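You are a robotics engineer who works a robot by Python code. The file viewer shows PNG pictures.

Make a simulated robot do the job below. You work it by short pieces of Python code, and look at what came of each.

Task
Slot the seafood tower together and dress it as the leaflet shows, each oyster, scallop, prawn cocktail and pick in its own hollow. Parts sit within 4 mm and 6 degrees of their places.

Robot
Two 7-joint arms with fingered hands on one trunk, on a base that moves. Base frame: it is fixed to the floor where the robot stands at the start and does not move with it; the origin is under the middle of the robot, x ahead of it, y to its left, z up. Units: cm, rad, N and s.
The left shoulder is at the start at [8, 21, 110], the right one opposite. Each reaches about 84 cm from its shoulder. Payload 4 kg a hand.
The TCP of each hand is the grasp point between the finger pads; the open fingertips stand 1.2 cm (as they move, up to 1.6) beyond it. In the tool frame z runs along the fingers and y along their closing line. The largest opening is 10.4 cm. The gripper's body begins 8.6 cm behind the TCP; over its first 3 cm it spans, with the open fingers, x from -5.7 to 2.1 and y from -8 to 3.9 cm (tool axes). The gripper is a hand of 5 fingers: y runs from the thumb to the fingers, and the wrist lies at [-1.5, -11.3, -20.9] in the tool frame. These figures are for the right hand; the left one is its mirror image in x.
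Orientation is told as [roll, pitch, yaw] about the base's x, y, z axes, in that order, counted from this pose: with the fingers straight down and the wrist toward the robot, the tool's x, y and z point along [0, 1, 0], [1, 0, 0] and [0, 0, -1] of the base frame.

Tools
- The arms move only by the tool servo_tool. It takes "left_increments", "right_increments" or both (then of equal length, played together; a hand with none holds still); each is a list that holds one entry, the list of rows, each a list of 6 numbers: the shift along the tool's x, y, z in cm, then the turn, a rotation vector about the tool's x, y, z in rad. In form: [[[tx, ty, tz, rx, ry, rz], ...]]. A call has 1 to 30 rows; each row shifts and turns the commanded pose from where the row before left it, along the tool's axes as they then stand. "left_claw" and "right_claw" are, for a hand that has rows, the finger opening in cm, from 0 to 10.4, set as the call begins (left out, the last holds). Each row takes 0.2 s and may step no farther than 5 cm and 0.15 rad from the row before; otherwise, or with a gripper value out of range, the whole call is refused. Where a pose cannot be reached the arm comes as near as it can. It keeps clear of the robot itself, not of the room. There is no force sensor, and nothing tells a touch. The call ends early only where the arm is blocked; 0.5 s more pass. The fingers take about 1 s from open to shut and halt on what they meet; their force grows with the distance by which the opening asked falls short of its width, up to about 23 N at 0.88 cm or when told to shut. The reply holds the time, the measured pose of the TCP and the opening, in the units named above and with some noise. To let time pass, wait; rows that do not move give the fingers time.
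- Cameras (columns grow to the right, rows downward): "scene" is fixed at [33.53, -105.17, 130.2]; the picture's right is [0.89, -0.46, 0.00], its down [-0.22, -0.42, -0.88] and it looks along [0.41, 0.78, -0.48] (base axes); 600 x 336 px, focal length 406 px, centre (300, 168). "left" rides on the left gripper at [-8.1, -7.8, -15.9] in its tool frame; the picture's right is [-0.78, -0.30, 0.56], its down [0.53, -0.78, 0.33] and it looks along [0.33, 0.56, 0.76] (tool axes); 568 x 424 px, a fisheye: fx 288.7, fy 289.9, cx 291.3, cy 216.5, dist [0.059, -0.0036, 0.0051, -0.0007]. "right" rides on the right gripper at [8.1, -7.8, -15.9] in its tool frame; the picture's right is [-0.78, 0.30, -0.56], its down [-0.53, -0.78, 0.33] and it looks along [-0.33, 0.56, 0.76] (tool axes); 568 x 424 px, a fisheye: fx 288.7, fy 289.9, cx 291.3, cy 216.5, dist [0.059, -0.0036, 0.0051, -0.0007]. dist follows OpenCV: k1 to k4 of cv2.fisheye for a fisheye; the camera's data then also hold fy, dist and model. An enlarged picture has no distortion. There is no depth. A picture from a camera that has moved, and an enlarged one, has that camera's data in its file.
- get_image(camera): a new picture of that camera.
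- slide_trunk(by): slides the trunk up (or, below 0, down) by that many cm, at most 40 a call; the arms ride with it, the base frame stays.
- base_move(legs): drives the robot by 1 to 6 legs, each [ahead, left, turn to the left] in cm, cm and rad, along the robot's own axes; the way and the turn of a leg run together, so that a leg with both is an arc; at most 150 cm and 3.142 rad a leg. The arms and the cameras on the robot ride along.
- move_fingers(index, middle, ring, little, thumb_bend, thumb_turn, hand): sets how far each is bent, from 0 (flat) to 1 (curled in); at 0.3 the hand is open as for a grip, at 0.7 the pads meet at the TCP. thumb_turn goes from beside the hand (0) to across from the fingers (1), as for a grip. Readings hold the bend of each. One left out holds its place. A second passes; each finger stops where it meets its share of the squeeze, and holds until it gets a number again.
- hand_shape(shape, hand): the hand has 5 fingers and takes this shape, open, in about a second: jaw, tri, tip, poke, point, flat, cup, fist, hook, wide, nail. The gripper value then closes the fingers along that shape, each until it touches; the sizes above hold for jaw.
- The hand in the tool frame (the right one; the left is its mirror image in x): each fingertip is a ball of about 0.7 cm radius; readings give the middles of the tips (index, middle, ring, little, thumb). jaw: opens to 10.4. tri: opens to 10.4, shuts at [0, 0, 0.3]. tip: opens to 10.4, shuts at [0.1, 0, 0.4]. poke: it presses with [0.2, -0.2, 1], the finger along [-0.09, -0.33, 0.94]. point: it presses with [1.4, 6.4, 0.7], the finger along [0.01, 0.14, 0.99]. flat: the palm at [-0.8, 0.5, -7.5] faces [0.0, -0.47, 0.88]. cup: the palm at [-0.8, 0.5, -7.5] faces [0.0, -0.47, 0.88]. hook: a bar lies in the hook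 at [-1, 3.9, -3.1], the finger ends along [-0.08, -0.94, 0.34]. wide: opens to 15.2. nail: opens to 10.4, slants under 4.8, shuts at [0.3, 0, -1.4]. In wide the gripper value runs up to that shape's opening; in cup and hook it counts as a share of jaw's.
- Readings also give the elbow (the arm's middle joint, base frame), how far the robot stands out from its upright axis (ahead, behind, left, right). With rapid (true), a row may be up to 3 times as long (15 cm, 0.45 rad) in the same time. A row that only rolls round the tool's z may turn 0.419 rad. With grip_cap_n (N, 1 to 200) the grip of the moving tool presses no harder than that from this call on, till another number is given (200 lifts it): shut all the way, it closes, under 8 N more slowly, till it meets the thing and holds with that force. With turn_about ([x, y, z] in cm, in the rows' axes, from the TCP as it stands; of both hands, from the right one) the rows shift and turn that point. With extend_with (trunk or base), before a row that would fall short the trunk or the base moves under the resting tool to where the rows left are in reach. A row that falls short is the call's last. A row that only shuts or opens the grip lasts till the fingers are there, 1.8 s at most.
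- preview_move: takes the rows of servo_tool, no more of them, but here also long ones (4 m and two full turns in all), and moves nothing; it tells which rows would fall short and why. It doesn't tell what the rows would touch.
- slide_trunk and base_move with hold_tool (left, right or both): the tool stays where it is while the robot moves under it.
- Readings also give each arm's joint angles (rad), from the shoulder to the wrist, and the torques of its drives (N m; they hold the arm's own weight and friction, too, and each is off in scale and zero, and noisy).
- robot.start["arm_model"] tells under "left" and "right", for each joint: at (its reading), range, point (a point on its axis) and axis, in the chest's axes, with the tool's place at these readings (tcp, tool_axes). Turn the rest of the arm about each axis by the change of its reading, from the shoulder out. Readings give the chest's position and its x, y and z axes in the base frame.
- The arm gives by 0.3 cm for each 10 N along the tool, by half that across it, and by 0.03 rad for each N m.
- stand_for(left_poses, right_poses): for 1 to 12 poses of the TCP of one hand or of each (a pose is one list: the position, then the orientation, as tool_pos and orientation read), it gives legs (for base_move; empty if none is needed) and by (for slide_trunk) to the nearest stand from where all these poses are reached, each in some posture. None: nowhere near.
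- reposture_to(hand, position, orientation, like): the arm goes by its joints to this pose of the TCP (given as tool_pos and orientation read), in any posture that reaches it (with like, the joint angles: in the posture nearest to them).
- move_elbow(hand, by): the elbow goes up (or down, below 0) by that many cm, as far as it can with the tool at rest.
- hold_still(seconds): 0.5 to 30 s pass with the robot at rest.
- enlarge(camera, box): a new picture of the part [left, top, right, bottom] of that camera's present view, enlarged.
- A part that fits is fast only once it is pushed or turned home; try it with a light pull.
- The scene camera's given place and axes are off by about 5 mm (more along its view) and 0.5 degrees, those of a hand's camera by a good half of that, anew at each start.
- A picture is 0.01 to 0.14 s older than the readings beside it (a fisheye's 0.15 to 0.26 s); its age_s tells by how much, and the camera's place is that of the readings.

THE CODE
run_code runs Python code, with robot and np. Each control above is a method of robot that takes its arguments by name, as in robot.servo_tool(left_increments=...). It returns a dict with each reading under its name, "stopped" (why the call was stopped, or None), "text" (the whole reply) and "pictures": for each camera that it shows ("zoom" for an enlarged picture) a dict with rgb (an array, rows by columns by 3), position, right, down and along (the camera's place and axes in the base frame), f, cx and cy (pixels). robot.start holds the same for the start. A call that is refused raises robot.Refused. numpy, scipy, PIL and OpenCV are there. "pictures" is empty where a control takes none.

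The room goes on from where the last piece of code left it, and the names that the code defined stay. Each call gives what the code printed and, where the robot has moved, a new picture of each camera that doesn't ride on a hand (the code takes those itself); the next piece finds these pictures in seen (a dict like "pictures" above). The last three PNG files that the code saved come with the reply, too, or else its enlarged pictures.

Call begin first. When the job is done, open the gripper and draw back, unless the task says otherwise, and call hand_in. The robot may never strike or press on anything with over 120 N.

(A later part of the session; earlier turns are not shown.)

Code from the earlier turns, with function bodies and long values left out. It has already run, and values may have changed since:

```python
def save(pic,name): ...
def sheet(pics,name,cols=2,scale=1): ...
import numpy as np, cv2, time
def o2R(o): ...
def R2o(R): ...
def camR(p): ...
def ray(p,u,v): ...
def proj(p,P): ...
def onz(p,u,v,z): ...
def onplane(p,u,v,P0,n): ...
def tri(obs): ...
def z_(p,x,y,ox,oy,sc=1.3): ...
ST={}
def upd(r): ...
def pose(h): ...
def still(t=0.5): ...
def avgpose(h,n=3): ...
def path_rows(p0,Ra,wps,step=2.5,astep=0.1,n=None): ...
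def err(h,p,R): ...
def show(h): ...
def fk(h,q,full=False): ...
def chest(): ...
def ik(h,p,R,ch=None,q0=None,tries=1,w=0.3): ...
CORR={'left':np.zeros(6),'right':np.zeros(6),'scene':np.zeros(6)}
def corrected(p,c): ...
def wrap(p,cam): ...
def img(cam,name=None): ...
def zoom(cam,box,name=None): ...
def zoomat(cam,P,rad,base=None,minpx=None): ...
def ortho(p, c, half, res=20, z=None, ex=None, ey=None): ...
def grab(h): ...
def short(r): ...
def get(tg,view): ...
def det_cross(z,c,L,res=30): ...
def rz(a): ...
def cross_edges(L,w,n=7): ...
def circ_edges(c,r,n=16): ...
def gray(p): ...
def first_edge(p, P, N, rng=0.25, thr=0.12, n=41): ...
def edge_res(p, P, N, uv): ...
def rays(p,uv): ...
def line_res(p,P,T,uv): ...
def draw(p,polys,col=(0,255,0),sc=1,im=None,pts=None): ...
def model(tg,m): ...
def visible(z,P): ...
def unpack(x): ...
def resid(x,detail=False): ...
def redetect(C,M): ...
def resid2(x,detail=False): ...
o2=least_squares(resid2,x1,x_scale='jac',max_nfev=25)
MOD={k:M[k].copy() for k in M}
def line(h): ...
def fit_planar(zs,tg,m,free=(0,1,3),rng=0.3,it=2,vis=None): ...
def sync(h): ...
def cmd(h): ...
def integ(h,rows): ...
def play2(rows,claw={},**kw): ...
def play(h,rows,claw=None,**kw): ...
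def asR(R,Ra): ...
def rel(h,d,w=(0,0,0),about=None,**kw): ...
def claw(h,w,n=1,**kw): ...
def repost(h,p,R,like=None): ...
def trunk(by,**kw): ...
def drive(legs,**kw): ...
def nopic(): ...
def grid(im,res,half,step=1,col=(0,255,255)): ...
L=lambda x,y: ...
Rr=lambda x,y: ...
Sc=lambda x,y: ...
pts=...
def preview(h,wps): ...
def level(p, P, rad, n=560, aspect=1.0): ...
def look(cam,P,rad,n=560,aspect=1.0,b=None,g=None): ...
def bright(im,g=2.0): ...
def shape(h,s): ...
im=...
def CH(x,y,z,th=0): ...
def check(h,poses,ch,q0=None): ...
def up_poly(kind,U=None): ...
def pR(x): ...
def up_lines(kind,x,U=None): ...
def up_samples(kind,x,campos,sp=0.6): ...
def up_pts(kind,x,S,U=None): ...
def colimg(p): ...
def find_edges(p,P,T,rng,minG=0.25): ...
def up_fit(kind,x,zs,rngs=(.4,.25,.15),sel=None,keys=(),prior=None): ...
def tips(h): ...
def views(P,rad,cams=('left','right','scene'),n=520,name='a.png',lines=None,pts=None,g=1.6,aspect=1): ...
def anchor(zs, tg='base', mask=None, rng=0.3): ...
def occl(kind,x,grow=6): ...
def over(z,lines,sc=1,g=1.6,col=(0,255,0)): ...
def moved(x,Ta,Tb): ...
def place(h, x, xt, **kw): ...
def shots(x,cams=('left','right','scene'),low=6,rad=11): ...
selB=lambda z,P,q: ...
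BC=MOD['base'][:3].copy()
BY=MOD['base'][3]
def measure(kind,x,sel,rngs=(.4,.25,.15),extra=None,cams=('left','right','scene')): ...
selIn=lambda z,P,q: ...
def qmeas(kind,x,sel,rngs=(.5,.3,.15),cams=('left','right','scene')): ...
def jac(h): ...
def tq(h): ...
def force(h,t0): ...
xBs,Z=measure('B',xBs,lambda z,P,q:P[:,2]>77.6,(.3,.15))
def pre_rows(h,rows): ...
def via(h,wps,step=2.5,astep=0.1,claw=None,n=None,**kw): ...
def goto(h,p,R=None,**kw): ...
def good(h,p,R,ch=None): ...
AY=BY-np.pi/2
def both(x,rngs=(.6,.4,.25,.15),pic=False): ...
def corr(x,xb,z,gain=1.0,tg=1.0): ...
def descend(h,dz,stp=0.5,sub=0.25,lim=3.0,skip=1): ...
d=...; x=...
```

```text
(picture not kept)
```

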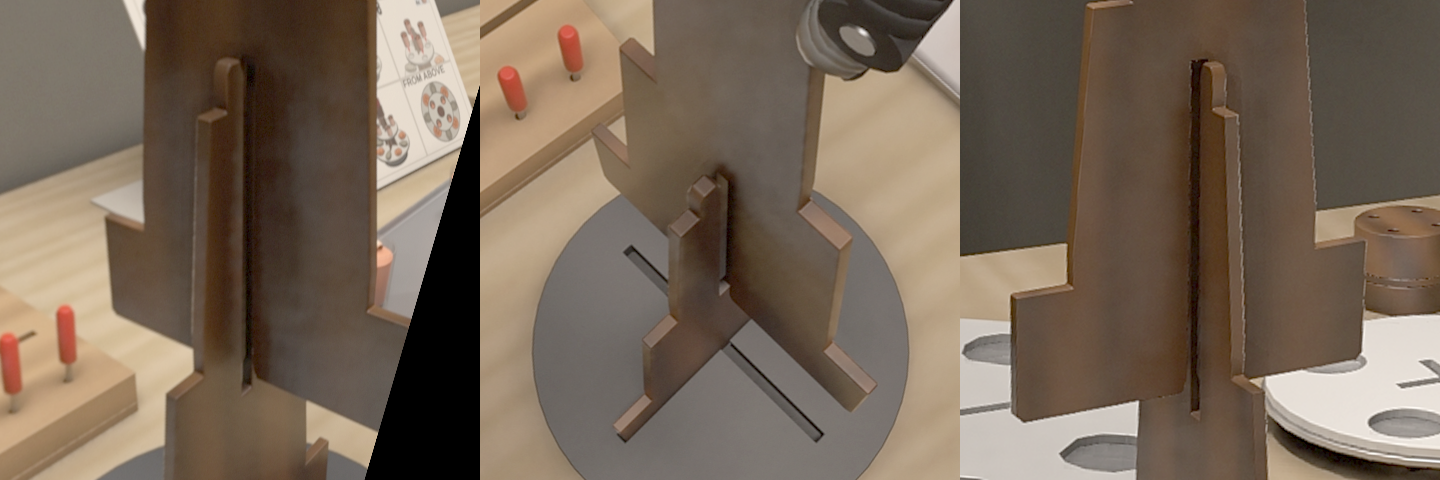

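```python
rel('right',rz(BY)@[.38,-.03,0],n=3); x[:3]+=rz(BY)@[.38,0,0]; x,xb=both(x)
V=views([61.08,-5.65,89.6],2.5,n=440,g=1.9)
```

```text
fit A [61.01  -5.715 90.08  -0.01   0.014 -1.342] [-0.01, 0.0144, -1.3417] med 0.021 in 0.73 [43, 66, 52, 82, 87, 85, 52, 48, 59]
 fit B [61.01  -5.601 76.26  -0.006  0.002  0.232] [-0.0056, 0.002, 0.2317] med 0.020 in 0.83 [52, 31, 51, 53, 42, 47, 16, 10, 18]
  A-B at A bottom [-0.053 -0.188] at B top [ 0.051 -0.445] at A slot top [ 0.053 -0.45 ] yaw 0.0012 z 90.08
at 335 s; pictures: scene, none.png, a.png
```

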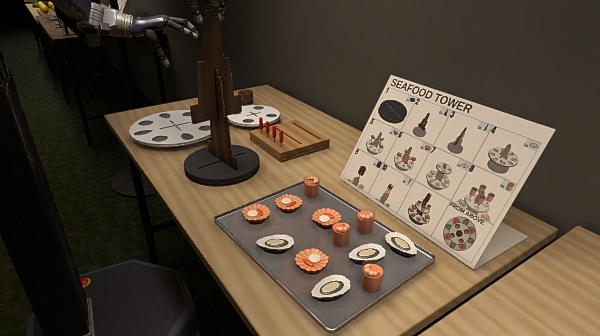

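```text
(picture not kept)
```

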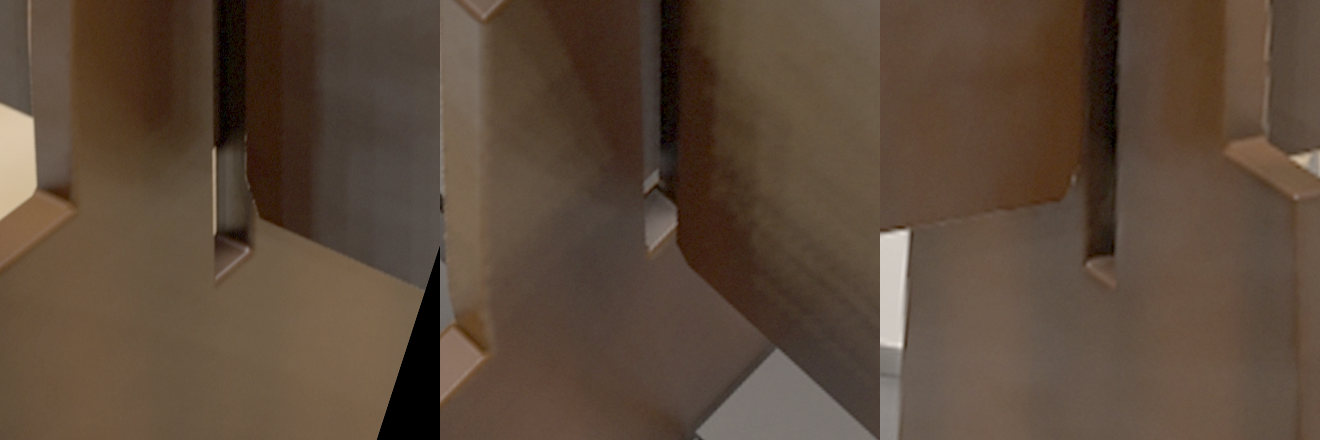

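```python
def fitA(x,rngs=(.5,.3,.15)):
    still(); Zs=[]
    for c in('left','right','scene'):
        b=img(c)
        for P,r in ((x[:3]+[0,0,3],9),(x[:3]+[0,0,16],9)):
            z=zoomat(c,P,r*(.8 if c=='scene' else 1),b)
            if z is not None: Zs.append(z)
    def front(z,P,xo,kind):
        n=pR(xo)[:,0]; return occl(kind,xo,4)(z,P)|(np.sign((P-xo[:3])@n)==np.sign((z['position']-xo[:3])@n))&(np.abs((P-xo[:3])@n)>.6)
    xa=up_fit('A',x,Zs,rngs=rngs,sel=lambda z,P,q:(q[:,1]<22)&(np.abs(q[:,0])>.6)&(P[:,2]>77.5)&front(z,P,xBs,'B')); nopic()
    o=lambda zz:(rz(-BY)@(xa[:3]+pR(xa)[:,2]*(zz-xa[2])-BC))[:2].round(2)
    print('   vs base: bottom',o(xa[2]),'at 102.9',o(102.9),'yaw %.4f z %.2f'%(xa[5]-AY,xa[2])); return xa
xt=np.r_[xBs[:2],90.05,x[3:5]*.3,AY]; place('right',x,xt,n=3); x=fitA(xt)
d=descend('right',2.0,.4,.2,lim=3.5); x=fitA(x-[0,0,d,0,0,0])
```

```text
fit A [60.923 -5.614 90.093 -0.009  0.006 -1.343] [-0.0088, 0.0064, -1.3429] med 0.019 in 0.84 [46, 64, 83, 88, 55, 41]
   vs base: bottom [-0.14  0.13] at 102.9 [-0.03  0.04] yaw 0.0000 z 90.09
[[-0.8, -0.7, 1.3], [1.0, 0.7, -1.4], [1.1, 0.6, -1.8], [0.4, 0.4, -1.1], [1.3, 0.6, -2.4]]
 fit A [60.867 -5.668 88.092 -0.009  0.011 -1.336] [-0.009, 0.0106, -1.3356] med 0.015 in 0.88 [38, 52, 83, 88, 54, 41]
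   vs base: bottom [-0.21  0.09] at 102.9 [-0.08 -0.07] yaw 0.0073 z 88.09
at 341 s; pictures: scene, none.png
```

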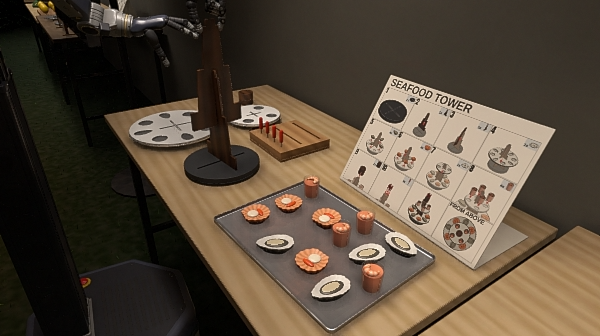

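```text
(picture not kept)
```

```python
for zt in (85,81.5,77.9):
    xt=np.r_[BC[:2]+(rz(BY)@[0,.03,0])[:2],x[2],x[3:5]*.4,AY]; xt[:2]=x[:2]+.8*(xt[:2]-x[:2]); place('right',x,xt,n=2)
    want=x[2]-zt; d=descend('right',want,.8,.27,lim=3.5); x=fitA(xt-[0,0,d,0,0,0])
    if d<want-.01: break
V=views([61.08,-5.65,81],9,n=480,g=1.9)
```

```text
[[0.4, 0.2, -0.7], [-0.4, -0.4, 0.9], [0.3, -0.1, -0.3], [0.1, -0.3, 0.2]]
 fit A [61.31  -5.626 84.868  0.003 -0.008 -1.36 ] [0.0031, -0.008, -1.3598] med 0.017 in 0.73 [35, 52, 85, 89, 55, 41]
   vs base: bottom [0.23 0.03] at 102.9 [0.18 0.17] yaw -0.0169 z 84.87
[[-0.1, -0.0, -0.6], [-0.1, -0.2, 0.4], [0.1, -0.1, 0.3], [0.5, 0.1, -0.2], [0.7, 0.5, -0.8]]
 fit A [61.107 -5.655 81.458  0.    -0.    -1.367] [0.0003, -0.0003, -1.3674] med 0.027 in 0.67 [30, 51, 70, 77, 53, 42]
   vs base: bottom [0.03 0.05] at 102.9 [0.02 0.05] yaw -0.0245 z 81.46
[[-0.8, -0.4, 1.3], [0.1, -0.4, -0.5], [0.1, -0.5, 0.0], [0.4, -0.5, -0.4], [0.6, -0.4, -0.6]]
 fit A [61.089 -5.628 77.76   0.002 -0.005 -1.316] [0.0023, -0.0049, -1.3162] med 0.025 in 0.85 [30, 52, 76, 79, 53, 43]
   vs base: bottom [0.02 0.07] at 102.9 [-0.05  0.2 ] yaw 0.0267 z 77.76
at 358 s; pictures: scene, none.png, a.png
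```

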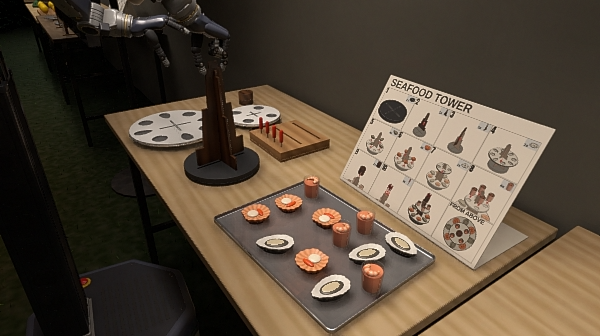

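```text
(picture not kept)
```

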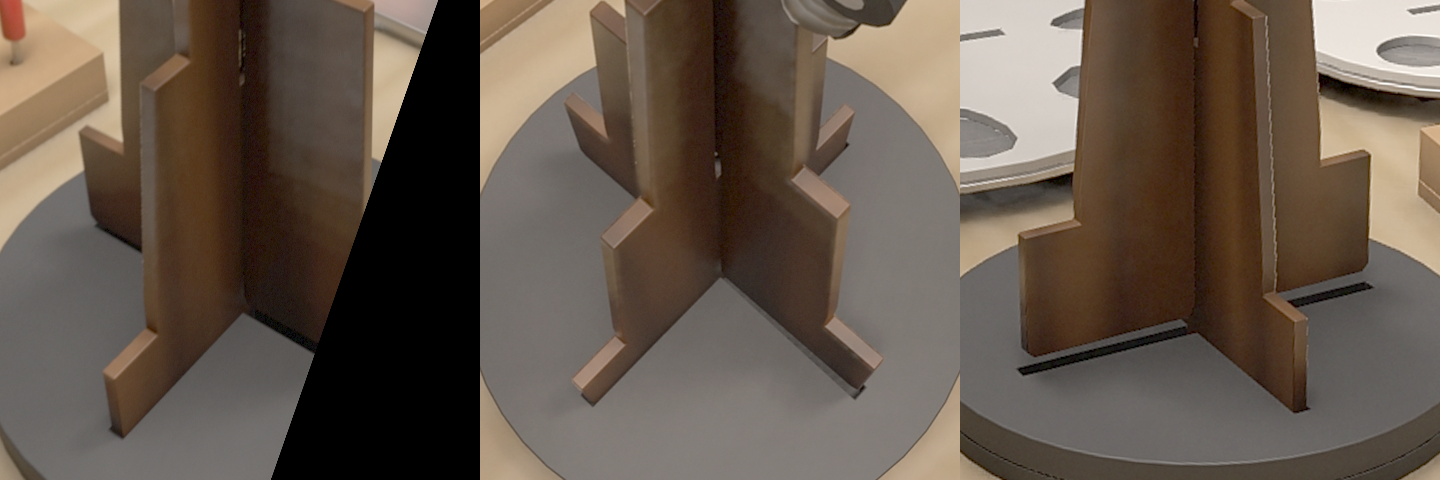

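```python
goto('left',[54,13,92],[0,-.4,0.0]); rel('right',rz(BY)@[0,-.08,-.15],[0,0,-.022],n=3); x[5]-=.022; x[2]-=.15; x=fitA(x)
def feet():
    ims=[look(cam,BC+rz(BY)@[sg*7,0,0.4],1.8,400,.8,g=2.0) for cam,sg in(('left',-1),('right',-1),('scene',-1),('scene',1))]; sheet(ims,'a.png',4)
feet()
```

```text
fit A [61.148 -5.603 77.893  0.008 -0.001 -1.326] [0.0082, -0.0011, -1.3264] med 0.045 in 0.54 [41, 40, 74, 81, 55, 45]
   vs base: bottom [0.08 0.09] at 102.9 [-0.13  0.11] yaw 0.0165 z 77.89
at 361 s; pictures: scene, none.png, a.png
```

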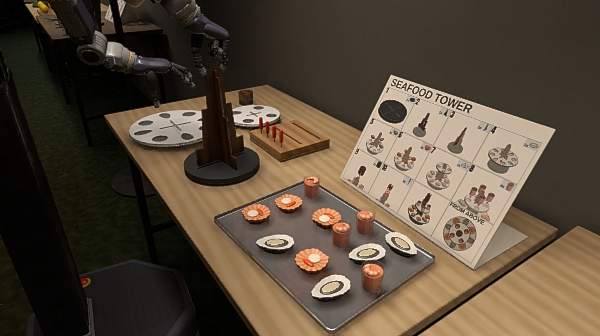

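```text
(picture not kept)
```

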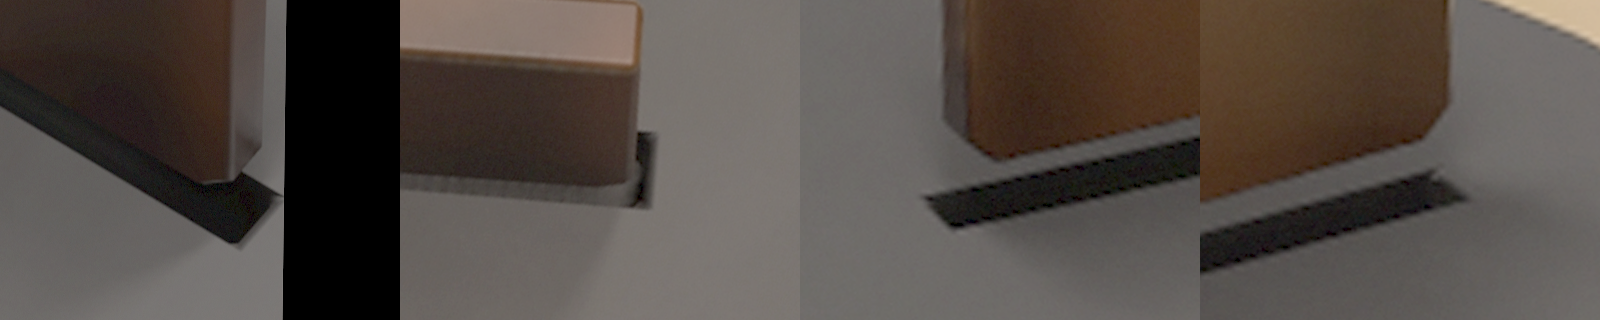

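```python
rel('right',[0,0,-.35],[0,0,-.008],n=3); x[5]-=.008; x[2]-=.35; x=fitA(x,(.4,.25,.15)); feet()
```

```text
fit A [61.141 -5.53  77.572  0.006  0.002 -1.34 ] [0.0063, 0.0024, -1.3395] med 0.028 in 0.72 [39, 30, 71, 75, 54, 44]
   vs base: bottom [0.09 0.16] at 102.9 [-0.07  0.1 ] yaw 0.0034 z 77.57
at 362 s; pictures: scene, none.png, a.png
```

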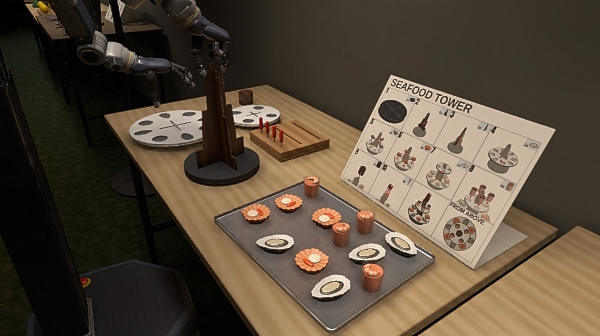

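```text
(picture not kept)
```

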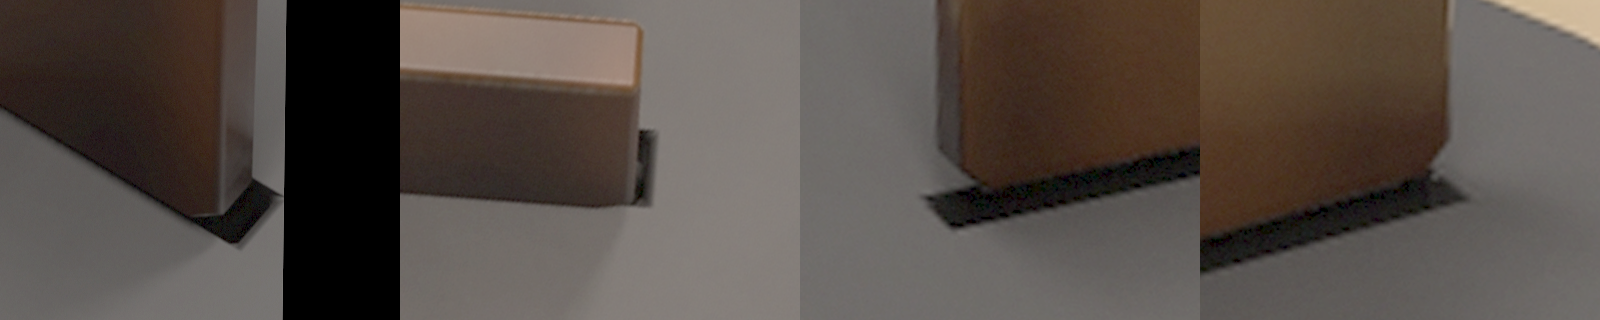

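```python
rel('right',rz(BY)@[-.03,-.06,0],rz(BY)@[-.005,0,0],n=3); x[:2]+=(rz(BY)@[0,-.12,0])[:2]; x=fitA(x,(.4,.25,.15)); feet()
```

```text
fit A [61.085 -5.586 77.543  0.006  0.007 -1.339] [0.0062, 0.0075, -1.3394] med 0.025 in 0.73 [33, 31, 58, 66, 40, 44]
   vs base: bottom [0.02 0.12] at 102.9 [-0.13 -0.07] yaw 0.0035 z 77.54
at 364 s; pictures: scene, none.png, a.png
```

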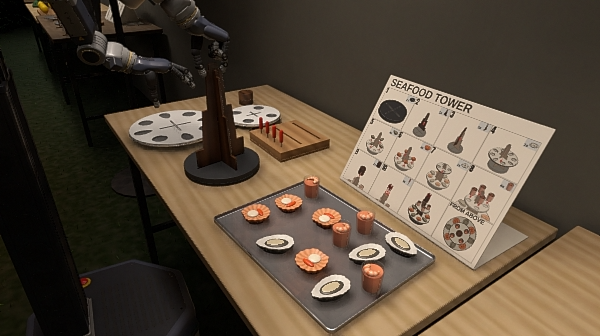

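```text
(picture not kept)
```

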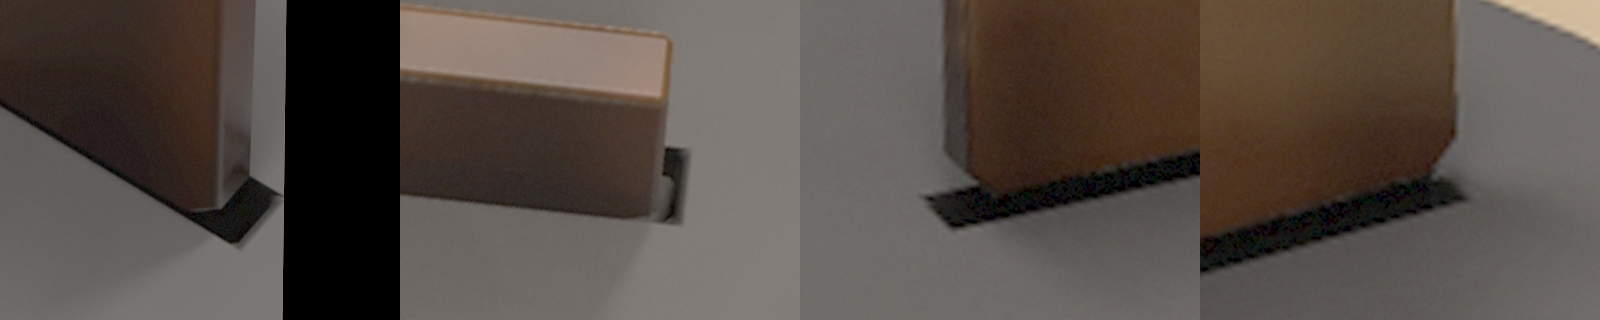

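```python
rel('right',rz(BY)@[0.03,.05,0],rz(BY)@[-.009,0,0],n=3); x[:2]+=(rz(BY)@[0,-.1,0])[:2]; x[4]=0; x=fitA(x,(.4,.25,.15)); feet(); print(err('right',*cmd('right')))
```

```text
fit A [61.133 -5.729 77.443  0.006  0.    -1.343] [0.0056, 0.0, -1.3431] med 0.015 in 0.91 [33, 31, 59, 62, 38, 44]
   vs base: bottom [ 0.04 -0.03] at 102.9 [-0.11 -0.03] yaw -0.0002 z 77.44
(array([ 0.05 , -0.11 ,  0.045]), array([-0.007, -0.001,  0.001]))
at 365 s; pictures: scene, none.png, a.png
```

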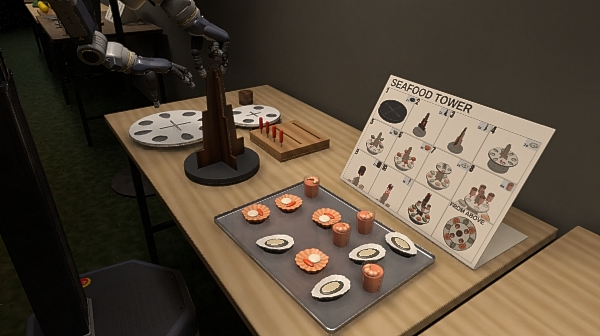

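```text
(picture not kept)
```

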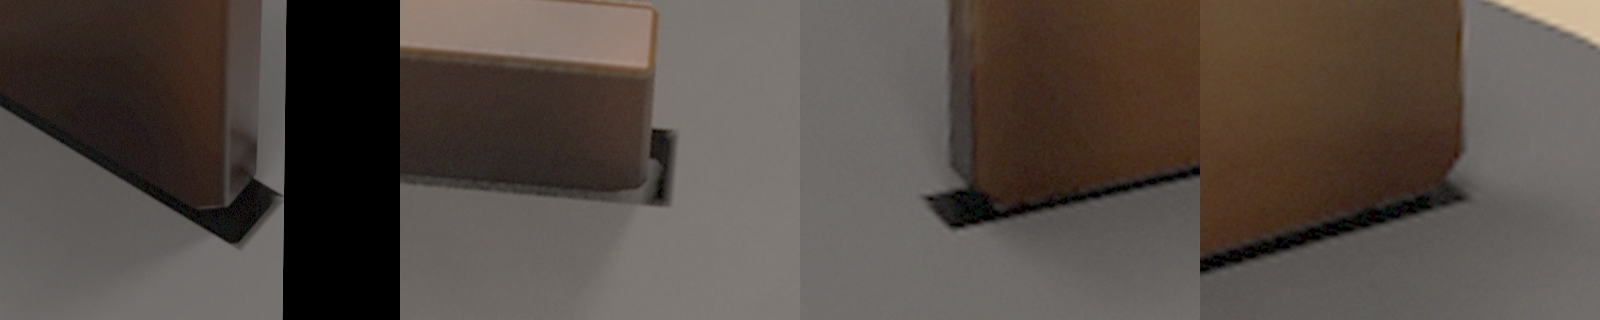

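```python
rel('right',rz(BY)@[0,.015,-.45],n=3); x[2]-=.45; x=fitA(x,(.5,.3,.15))
if x[2]<77.15:
    t0=tq('right')
    d=descend('right',1.25,.25,.13,lim=3.5); x[2]=max(75.97,x[2]-d); x=fitA(x,(.5,.3,.15))
feet()
```

```text
fit A [61.12  -5.702 77.084  0.005 -0.001 -1.342] [0.005, -0.0007, -1.3418] med 0.016 in 0.89 [33, 31, 60, 63, 38, 44]
   vs base: bottom [ 0.03 -0.  ] at 102.9 [-0.1   0.01] yaw 0.0011 z 77.08
[[-0.3, 0.2, -0.5], [-0.8, -0.9, 2.2], [-0.5, -0.1, 1.0], [-0.6, -0.1, 1.1], [1.4, -0.0, 3.4]]
 fit A [61.162 -5.519 75.977  0.008  0.008 -1.341] [0.0085, 0.0084, -1.3406] med 0.035 in 0.62 [23, 26, 57, 58, 34, 44]
   vs base: bottom [0.11 0.16] at 102.9 [-0.12 -0.06] yaw 0.0023 z 75.98
at 370 s; pictures: scene, none.png, a.png
```

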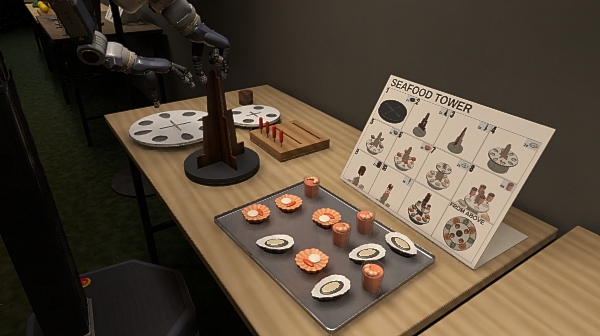

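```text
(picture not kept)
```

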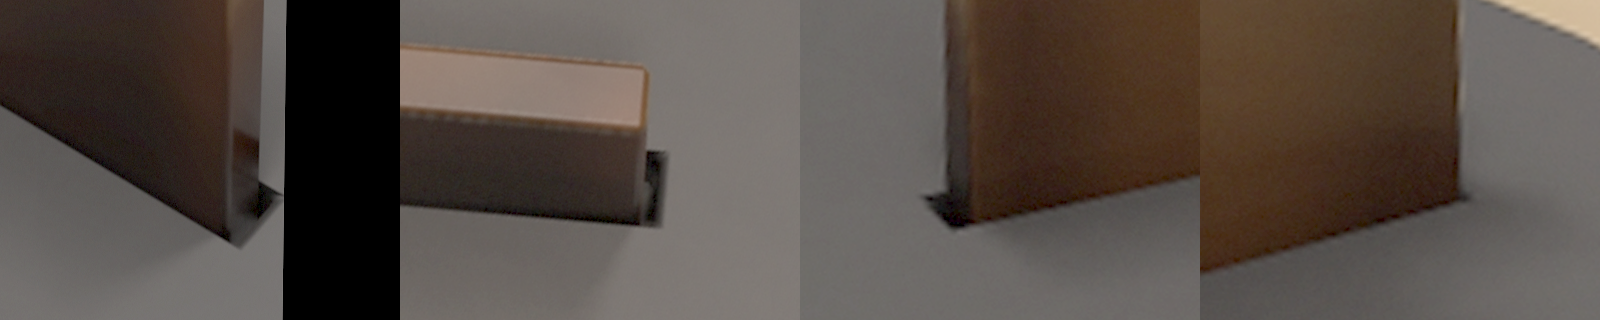

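```python
claw('right',4.8); claw('right',6.5); rel('right',[0,0,7],step=1.5); goto('left',[60,18,100],[0,-.45,-.4]); still()
xAs=fitA(np.r_[BC[:2],75.97,0,0,AY],(.3,.15))
V=views([61.08,-5.65,101.5],3,n=440,g=1.9)
```

```text
fit A [61.135 -5.597 75.907  0.     0.002 -1.346] [0.0001, 0.0024, -1.346] med 0.031 in 0.62 [44, 69, 63, 62, 35, 44]
   vs base: bottom [0.07 0.1 ] at 102.9 [0.07 0.03] yaw -0.0031 z 75.91
at 376 s; pictures: scene, none.png, a.png
```

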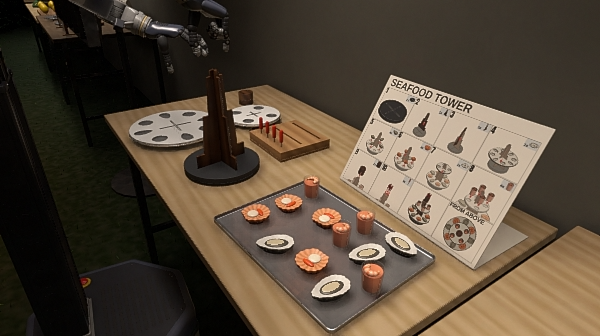

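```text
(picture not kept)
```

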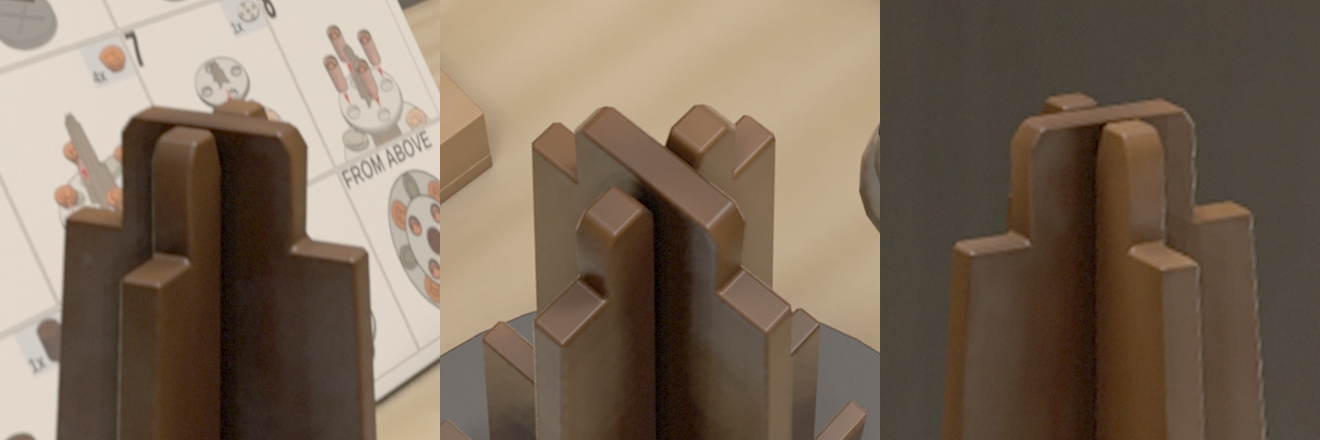

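```python
PY=MOD['big'][3]; PC=MOD['big'][:3].copy()
zs=[corrected(get('big',v),CORR[get('big',v)['cam']]+o2.x[38:].reshape(-1,6)[v]) for v in (12,4)]
ex=rz(PY)@[0,-1,0]; ey=rz(PY)@[-1,0,0]
ims=[grid(ortho(z,PC,16,25,ex=ex,ey=ey),25,16,col=(0,120,255)) for z in zs]
sheet(ims,'a.png',2)
```

```text
at 376 s; pictures: a.png
```

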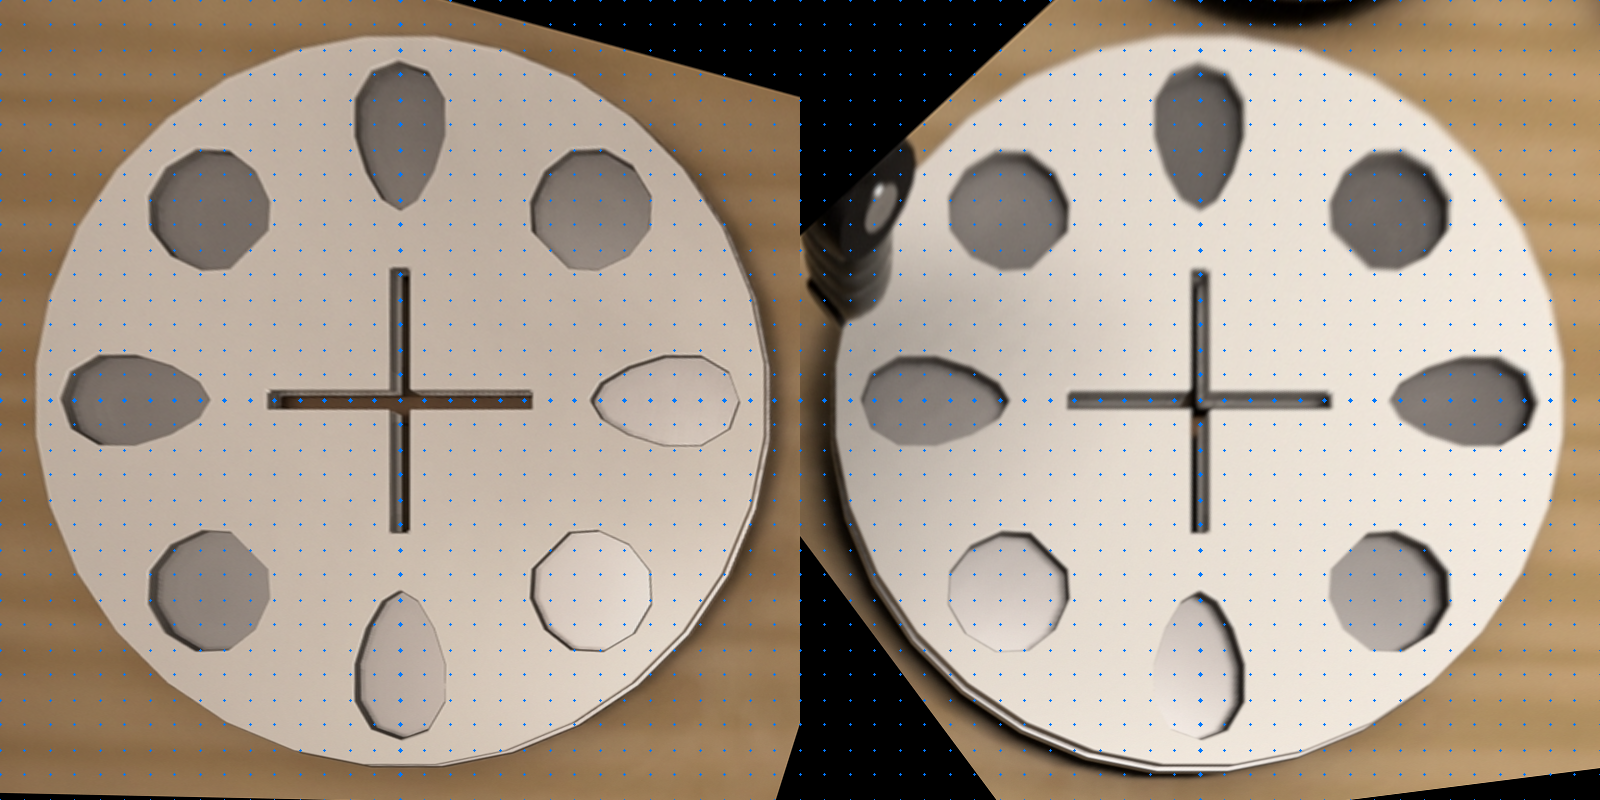

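```python
sb=img('scene'); print('leg',onz(sb,156,269,0),onz(sb,150,225,30))
def Rhand(yaw,tilt=0.,roll=0.): return rz(yaw)@o2R([roll,-tilt,0])
def plate_grip(x,ang,psi,tilt,rh=10.8,rf=1.47,rt=15.42,zf=0.14):
    # x: plate pose (top centre); ang: hollow direction in plate frame; returns TCP pose
    er=rz(ang)@[1,0,0]; u=rz(ang+psi)@[1,0,0]; d=-rh*np.cos(psi)+np.sqrt(rt**2-(rh*np.sin(psi))**2)
    F=rh*er+rf*u+[0,0,zf]; Tm=rh*er+d*u+[0,0,zf-(d-rf)*np.tan(tilt)]
    R=Rhand(ang+psi+np.pi,tilt); p=(F+Tm)/2-R@[0,0,.35]
    W=pR(x); return x[:3]+W@p, W@R, np.linalg.norm(F-Tm)
xP=np.r_[PC,0,0,PY]; AR=-3*np.pi/4; AL=np.pi/4
import itertools
res=[]
for psi in (0.0,0.3):
  gr=plate_grip(xP,AR,psi,.38); gl=plate_grip(xP,AL,psi,.38)
  print(psi,gr[0],R2o(gr[1]),gr[2],gl[0],R2o(gl[1]))
  for hd,(rx,ry),zt in itertools.product((-.2,-.45,-.65),((8,30),(14,26),(8,40),(20,20),(2,36)),(105,115)):
    ch=CH(rx,ry,zt,hd); a=ik('right',gr[0],gr[1],ch,[1.1,1.2,-1.1,1.2,1.6,-1.4,-1]); b=ik('left',gl[0],gl[1],ch,[1.1,1.2,-1.1,1.2,1.6,-1.4,-1])
    res.append((min(a[2],b[2])-a[1]-b[1],psi,hd,rx,ry,zt,a[0].round(1),b[0].round(1),int(a[3][2]),int(b[3][2])))
res.sort(key=lambda r:-r[0])
for r in res[:10]: print(r)
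```

```text
leg [41.201 49.927  0.   ] [41.997 41.729 30.   ]
0.0 [46.501 14.703 77.155] [ 0.    -0.38   0.903] 3.391967217578491 [63.81  36.648 77.155] [ 0.    -0.38  -2.239]
0.3 [47.299 14.164 77.126] [ 0.    -0.38   1.203] 3.551821834485593 [63.012 37.187 77.126] [ 0.    -0.38  -1.939]
(0.53, 0.3, -0.45, 8, 40, 115, array([ 0.7,  0.7, -1.2,  1.2,  1.7, -1.3, -1.5]), array([ 0.9,  0.9, -1.2,  0.9,  1.8, -1.5, -1.7]), 92, 95)
(0.51, 0.3, -0.45, 8, 40, 105, array([ 0.8,  0.9, -1.2,  1.4,  1.8, -1.3, -1.2]), array([ 0.9,  1. , -1.2,  1.1,  1.9, -1.5, -1.4]), 86, 88)
(0.5, 0.3, -0.2, 8, 40, 115, array([ 1.2,  0.7, -1.3,  1.4,  1.7, -1.4, -1.5]), array([ 0.4,  1. , -0.9,  0.6,  1.8, -1.5, -1.8]), 91, 96)
(0.5, 0.3, -0.65, 8, 40, 115, array([ 0.3,  0.8, -1. ,  1. ,  1.7, -1.3, -1.6]), array([ 1.3,  0.8, -1.2,  1.1,  1.8, -1.5, -1.7]), 93, 94)
(0.48, 0.3, -0.2, 8, 40, 105, array([ 1.2,  0.9, -1.3,  1.6,  1.8, -1.4, -1.2]), array([ 0.5,  1.1, -1.1,  0.8,  1.9, -1.5, -1.5]), 85, 90)
(0.47, 0.3, -0.65, 8, 40, 105, array([ 0.4,  1. , -1.1,  1.2,  1.8, -1.4, -1.3]), array([ 1.3,  1. , -1.2,  1.3,  1.9, -1.5, -1.4]), 87, 87)
(0.43, 0.3, -0.2, 14, 26, 115, array([ 1.4,  0.8, -2. ,  1.8,  1.7, -0.8, -1.2]), array([ 0.9,  0.9, -1.3,  1. ,  1.9, -1.6, -1.8]), 94, 96)
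(0.42, 0.3, -0.45, 14, 26, 115, array([ 0.9,  0.4, -1.4,  1.6,  1.4, -1.2, -1.2]), array([ 1.4,  0.9, -1.5,  1.1,  2. , -1.6, -1.8]), 87, 96)
(0.41, 0.3, -0.45, 8, 30, 115, array([ 0.6,  0.6, -1.2,  1.4,  1.5, -1.2, -1.3]), array([ 1.1,  0.9, -1.3,  0.9,  1.9, -1.6, -1.8]), 90, 96)
(0.4, 0.3, -0.2, 14, 26, 105, array([ 1.3,  0.8, -1.7,  2. ,  1.5, -1.1, -0.9]), array([ 1. ,  1.1, -1.3,  1.2,  2.1, -1.6, -1.6]), 84, 90)
at 376 s; pictures: none, as the robot has not moved
```

```python
def rob(): return np.array(ST['robot x, y, heading'],float)
def goxy(x,y,hd=None,**kw):
    r=rob(); d=rz(-r[2])@[x-r[0],y-r[1],0]; legs=[]
    if np.linalg.norm(d)>.3: legs.append([d[0],d[1],0])
    if hd is not None and abs(hd-r[2])>.004: legs.append([0,0,hd-r[2]])
    if legs:
        o=drive(legs,**kw)
        if o['stopped']: raise RuntimeError('drive stopped')
def rel2w(v): 
    r=rob(); return np.array([r[0],r[1],ST['chest position'][2]])+rz(r[2])@np.array(v,float)
goto('right',[62,-16,122],[0,0,.5]); goto('left',[62,28,118],[0,-.3,-.5])
goxy(8,20); goxy(8,36,-.3); print(rob())
for h,s in(('right',-1),('left',1)):
    p=rel2w([44,s*26,-12]); o=[0,-.38,rob()[2]-s*1.2]
    q=ik(h,p,o2R(o),q0=[0.9,1.1,-1.2,1.4,1.8,-1.3,-1.2]); print(q); repost(h,p,o,q[0]); show(h)
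```

```text
drive None  [7.58, 19.57, 0.0]
drive None  [8.56, 36.61, -0.3]
[ 8.56 36.61 -0.3 ]
(array([ 1.283,  1.148, -0.995,  1.639,  1.986, -1.513, -0.865]), 0.0, 0.49, array([  7.763, -13.213, 131.789]))
repost None 
right pos [43.02, -1.29, 132.96] ori [0.002, -0.385, 0.899] open 6.33 q [1.398, 1.36, -1.25, 1.646, 2.231, -1.309, -0.986] elb [3.96, -15.14, 138.13]
(array([ 1.299,  1.157, -0.993,  1.613,  2.001, -1.533, -0.892]), 0.0, 0.47, array([ 35.52 ,  77.38 , 132.005]))
repost stopped (left hand): the arm was blocked; the commanded pose is now the measured one stopped (left hand): the arm was blocked; the commanded pose is now the measured one
Traceback (most recent call last):
  File "code63", line 16, in <module>
    q=ik(h,p,o2R(o),q0=[0.9,1.1,-1.2,1.4,1.8,-1.3,-1.2]); print(q); repost(h,p,o,q[0]); show(h)
                                                                    ~~~~~~^^^^^^^^^^^^
RuntimeError: stopped
at 392 s; pictures: scene
```

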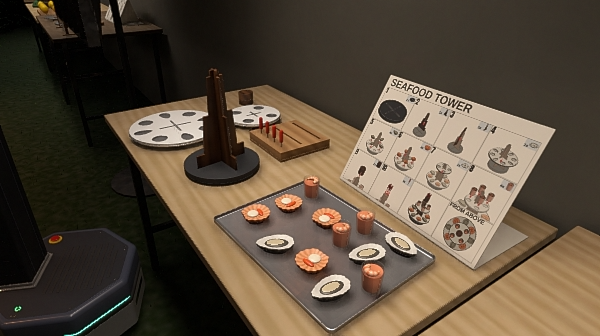

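```python
still(); show('left'); print(ST['left_joint torques'],rob(),ST['stands out'])
c,Cx=chest(); print([ (c+Cx@p).round(0) for p in fk('left',ST['left_joint angles'],True)[2]])
sb=img('scene'); print('round foot',onz(sb,132,186,1))
a=zoom('scene',[20,0,260,134]); b=zoom('scene',[40,110,260,233])
sheet([bright(a['rgb'],2.4),bright(b['rgb'],2.4),bright(img('left')['rgb'],2.2),bright(img('right')['rgb'],2.2)],'a.png',2,1.3)
```

```text
left pos [56.51, 47.66, 127.83] ori [0.029, -0.364, -1.492] open 10.38 q [1.44, 1.107, -1.21, 1.728, 1.977, -1.386, -0.988] elb [31.57, 78.85, 130.81]
[-1.9, 10.55, 5.14, 0.54, 1.21, 0.46, 0.01] [ 8.54  36.59  -0.298] [49.4, 27.0, 53.7, 56.6]
[array([ 22.,  54., 152.]), array([ 22.,  54., 145.]), array([ 25.,  61., 141.]), array([ 31.,  79., 131.]), array([ 38.,  74., 136.]), array([ 56.,  66., 143.]), array([ 56.,  60., 140.])]
round foot [ 41.723 130.238   1.   ]
at 393 s; pictures: scene, a.png
```

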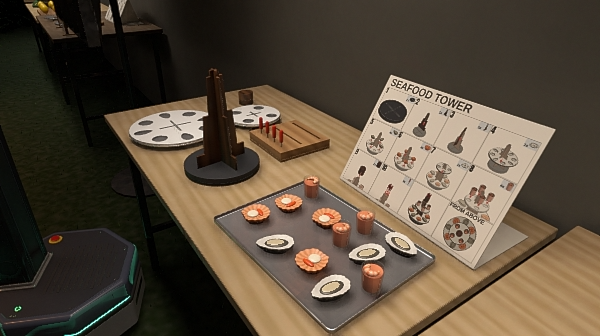

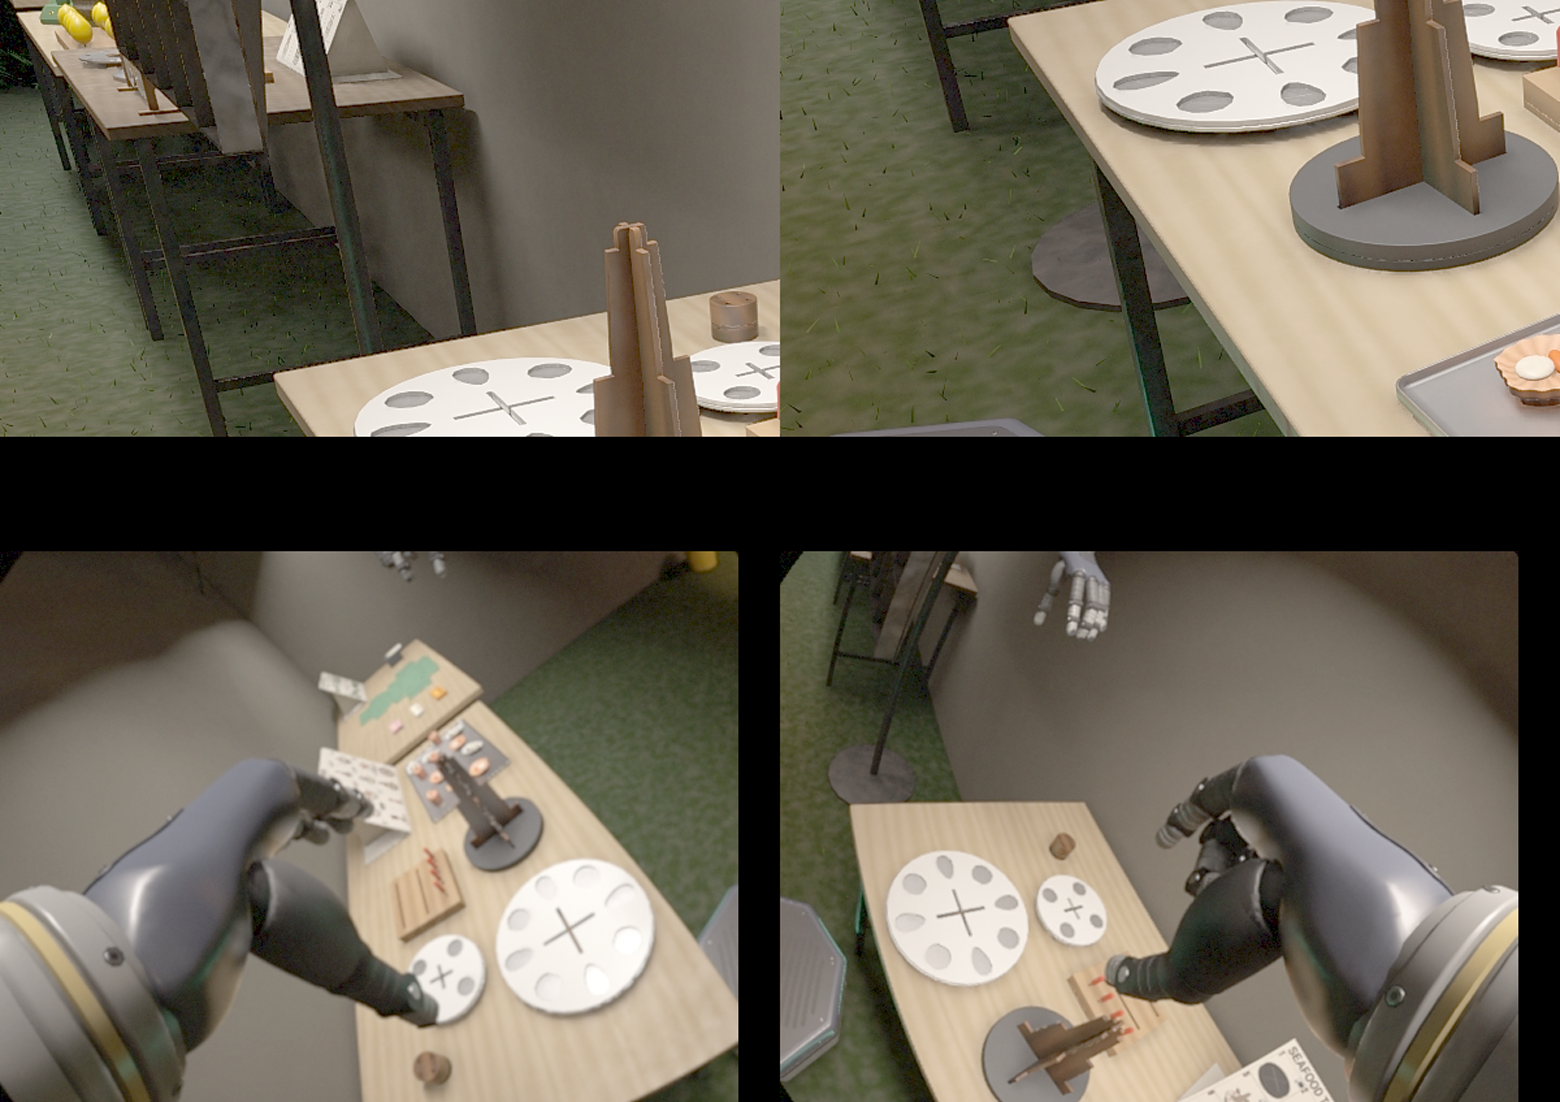

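```python
goto('right',[40,-5,133],[0,-1.1,1.5],astep=.12); still()
b=img('right'); c,Cx=chest(); pts=np.array([c+Cx@p for p in fk('left',ST['left_joint angles'],True)[2]])
im=draw(dict(b,rgb=bright(b['rgb'],2.2)),[pts],sc=1.4); BR1=b
q=look('right',[40,85,140],50,700,.85,b,2.2)
sheet([im,q],'a.png',2)
```

```text
Traceback (most recent call last):
  File "code65", line 2, in <module>
    goto('right',[40,-5,133],[0,-1.1,1.5],astep=.12); still()
    ~~~~^^^^^^^^^^^^^^^^^^^^^^^^^^^^^^^^^^^^^^^^^^^^
  File "code41", line 16, in goto
    def goto(h,p,R=None,**kw): return via(h,[(p,R)],**kw)
                                      ~~~^^^^^^^^^^^^^^^^
  File "code41", line 12, in via
    if np.abs(np.array(rows)[:,:3]).sum()>3 or np.abs(np.array(rows)[:,3:]).sum()>0.1: pre_rows(h,rows if len(rows)<=30 else path_rows(p0,Ra,W,10,.35))
                                                                                       ~~~~~~~~^^^^^^^^^^^^^^^^^^^^^^^^^^^^^^^^^^^^^^^^^^^^^^^^^^^^^^^^
  File "code41", line 7, in pre_rows
    raise RuntimeError('PREVIEW '+' | '.join(l for l in r['text'].split('\n') if 'fingertips' not in l))
RuntimeError: PREVIEW right hand would fall short: row 8 (row 8: joint 5, 6 at its end (1 is at the shoulder); short by 0.4 cm and 0.052 rad; the last pose is in reach with the trunk moved by -10.0 cm; with extend_with the robot looks for a place from which the rows are in reach)
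at 393 s; pictures: scene
```

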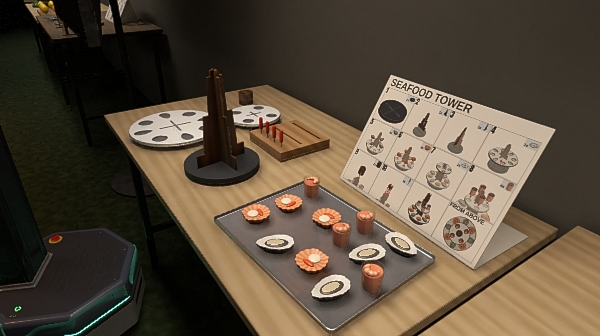

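```python
goto('right',[42,-3,135],[0,-0.95,1.25],astep=.12); still()
b=img('right'); c,Cx=chest(); pts=np.array([c+Cx@p for p in fk('left',ST['left_joint angles'],True)[2]])
im=draw(dict(b,rgb=bright(b['rgb'],2.2)),[pts],sc=1.4); BR1=b
q=look('right',[40,85,140],50,700,.85,b,2.2)
sheet([im,q],'a.png',2)
```

```text
at 396 s; pictures: scene, a.png
```

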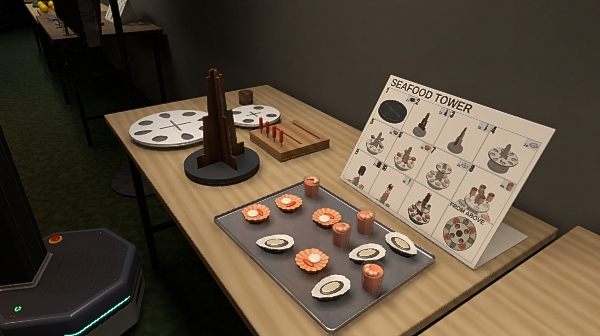

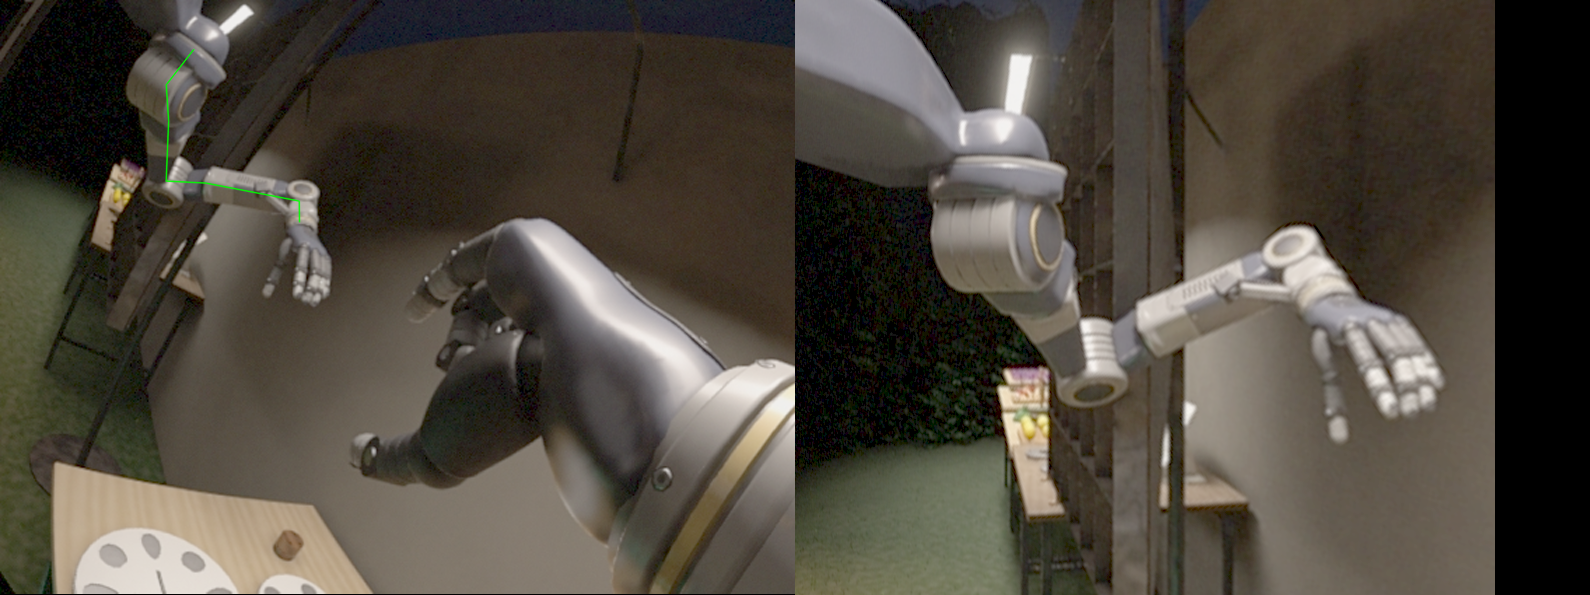

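```python
print(tri([(a,222/1.3,152/1.3),(BR1,107/1.4,323/1.4)]))
print(tri([(a,263/1.3,150/1.3),(BR1,123/1.4,331/1.4)]))
print('pole',onz(BR1,85/1.4,464/1.4,2), tri([(a,338/1.3,200/1.3),(BR1,150/1.4,316/1.4)]))
for u,v in ((1117,100),(1146,100),(1117,550),(1148,550)):
    print(onplane(q,u-795,v,[0,85,0],[0,1,0]))
z=zoom('right',[40,120,190,270]); z2=zoom('scene',[60,0,160,56])
s0=robot.start['pictures']['scene']
sheet([bright(z['rgb'],2.3),bright(z2['rgb'],2.3)],'a.png',2,1.2)
```

```text
(array([35.447, 84.105, 93.796]), [0.213, 0.213])
(array([40.065, 84.669, 93.504]), [0.12, 0.12])
pole [ 54.434 140.253   2.   ] (array([ 55.932, 171.245,  67.386]), [2.061, 2.061])
[ 35.968  85.    168.276]
[ 40.145  85.    168.411]
[ 36.027  85.    104.354]
[ 40.428  85.    104.2  ]
at 396 s; pictures: a.png
```

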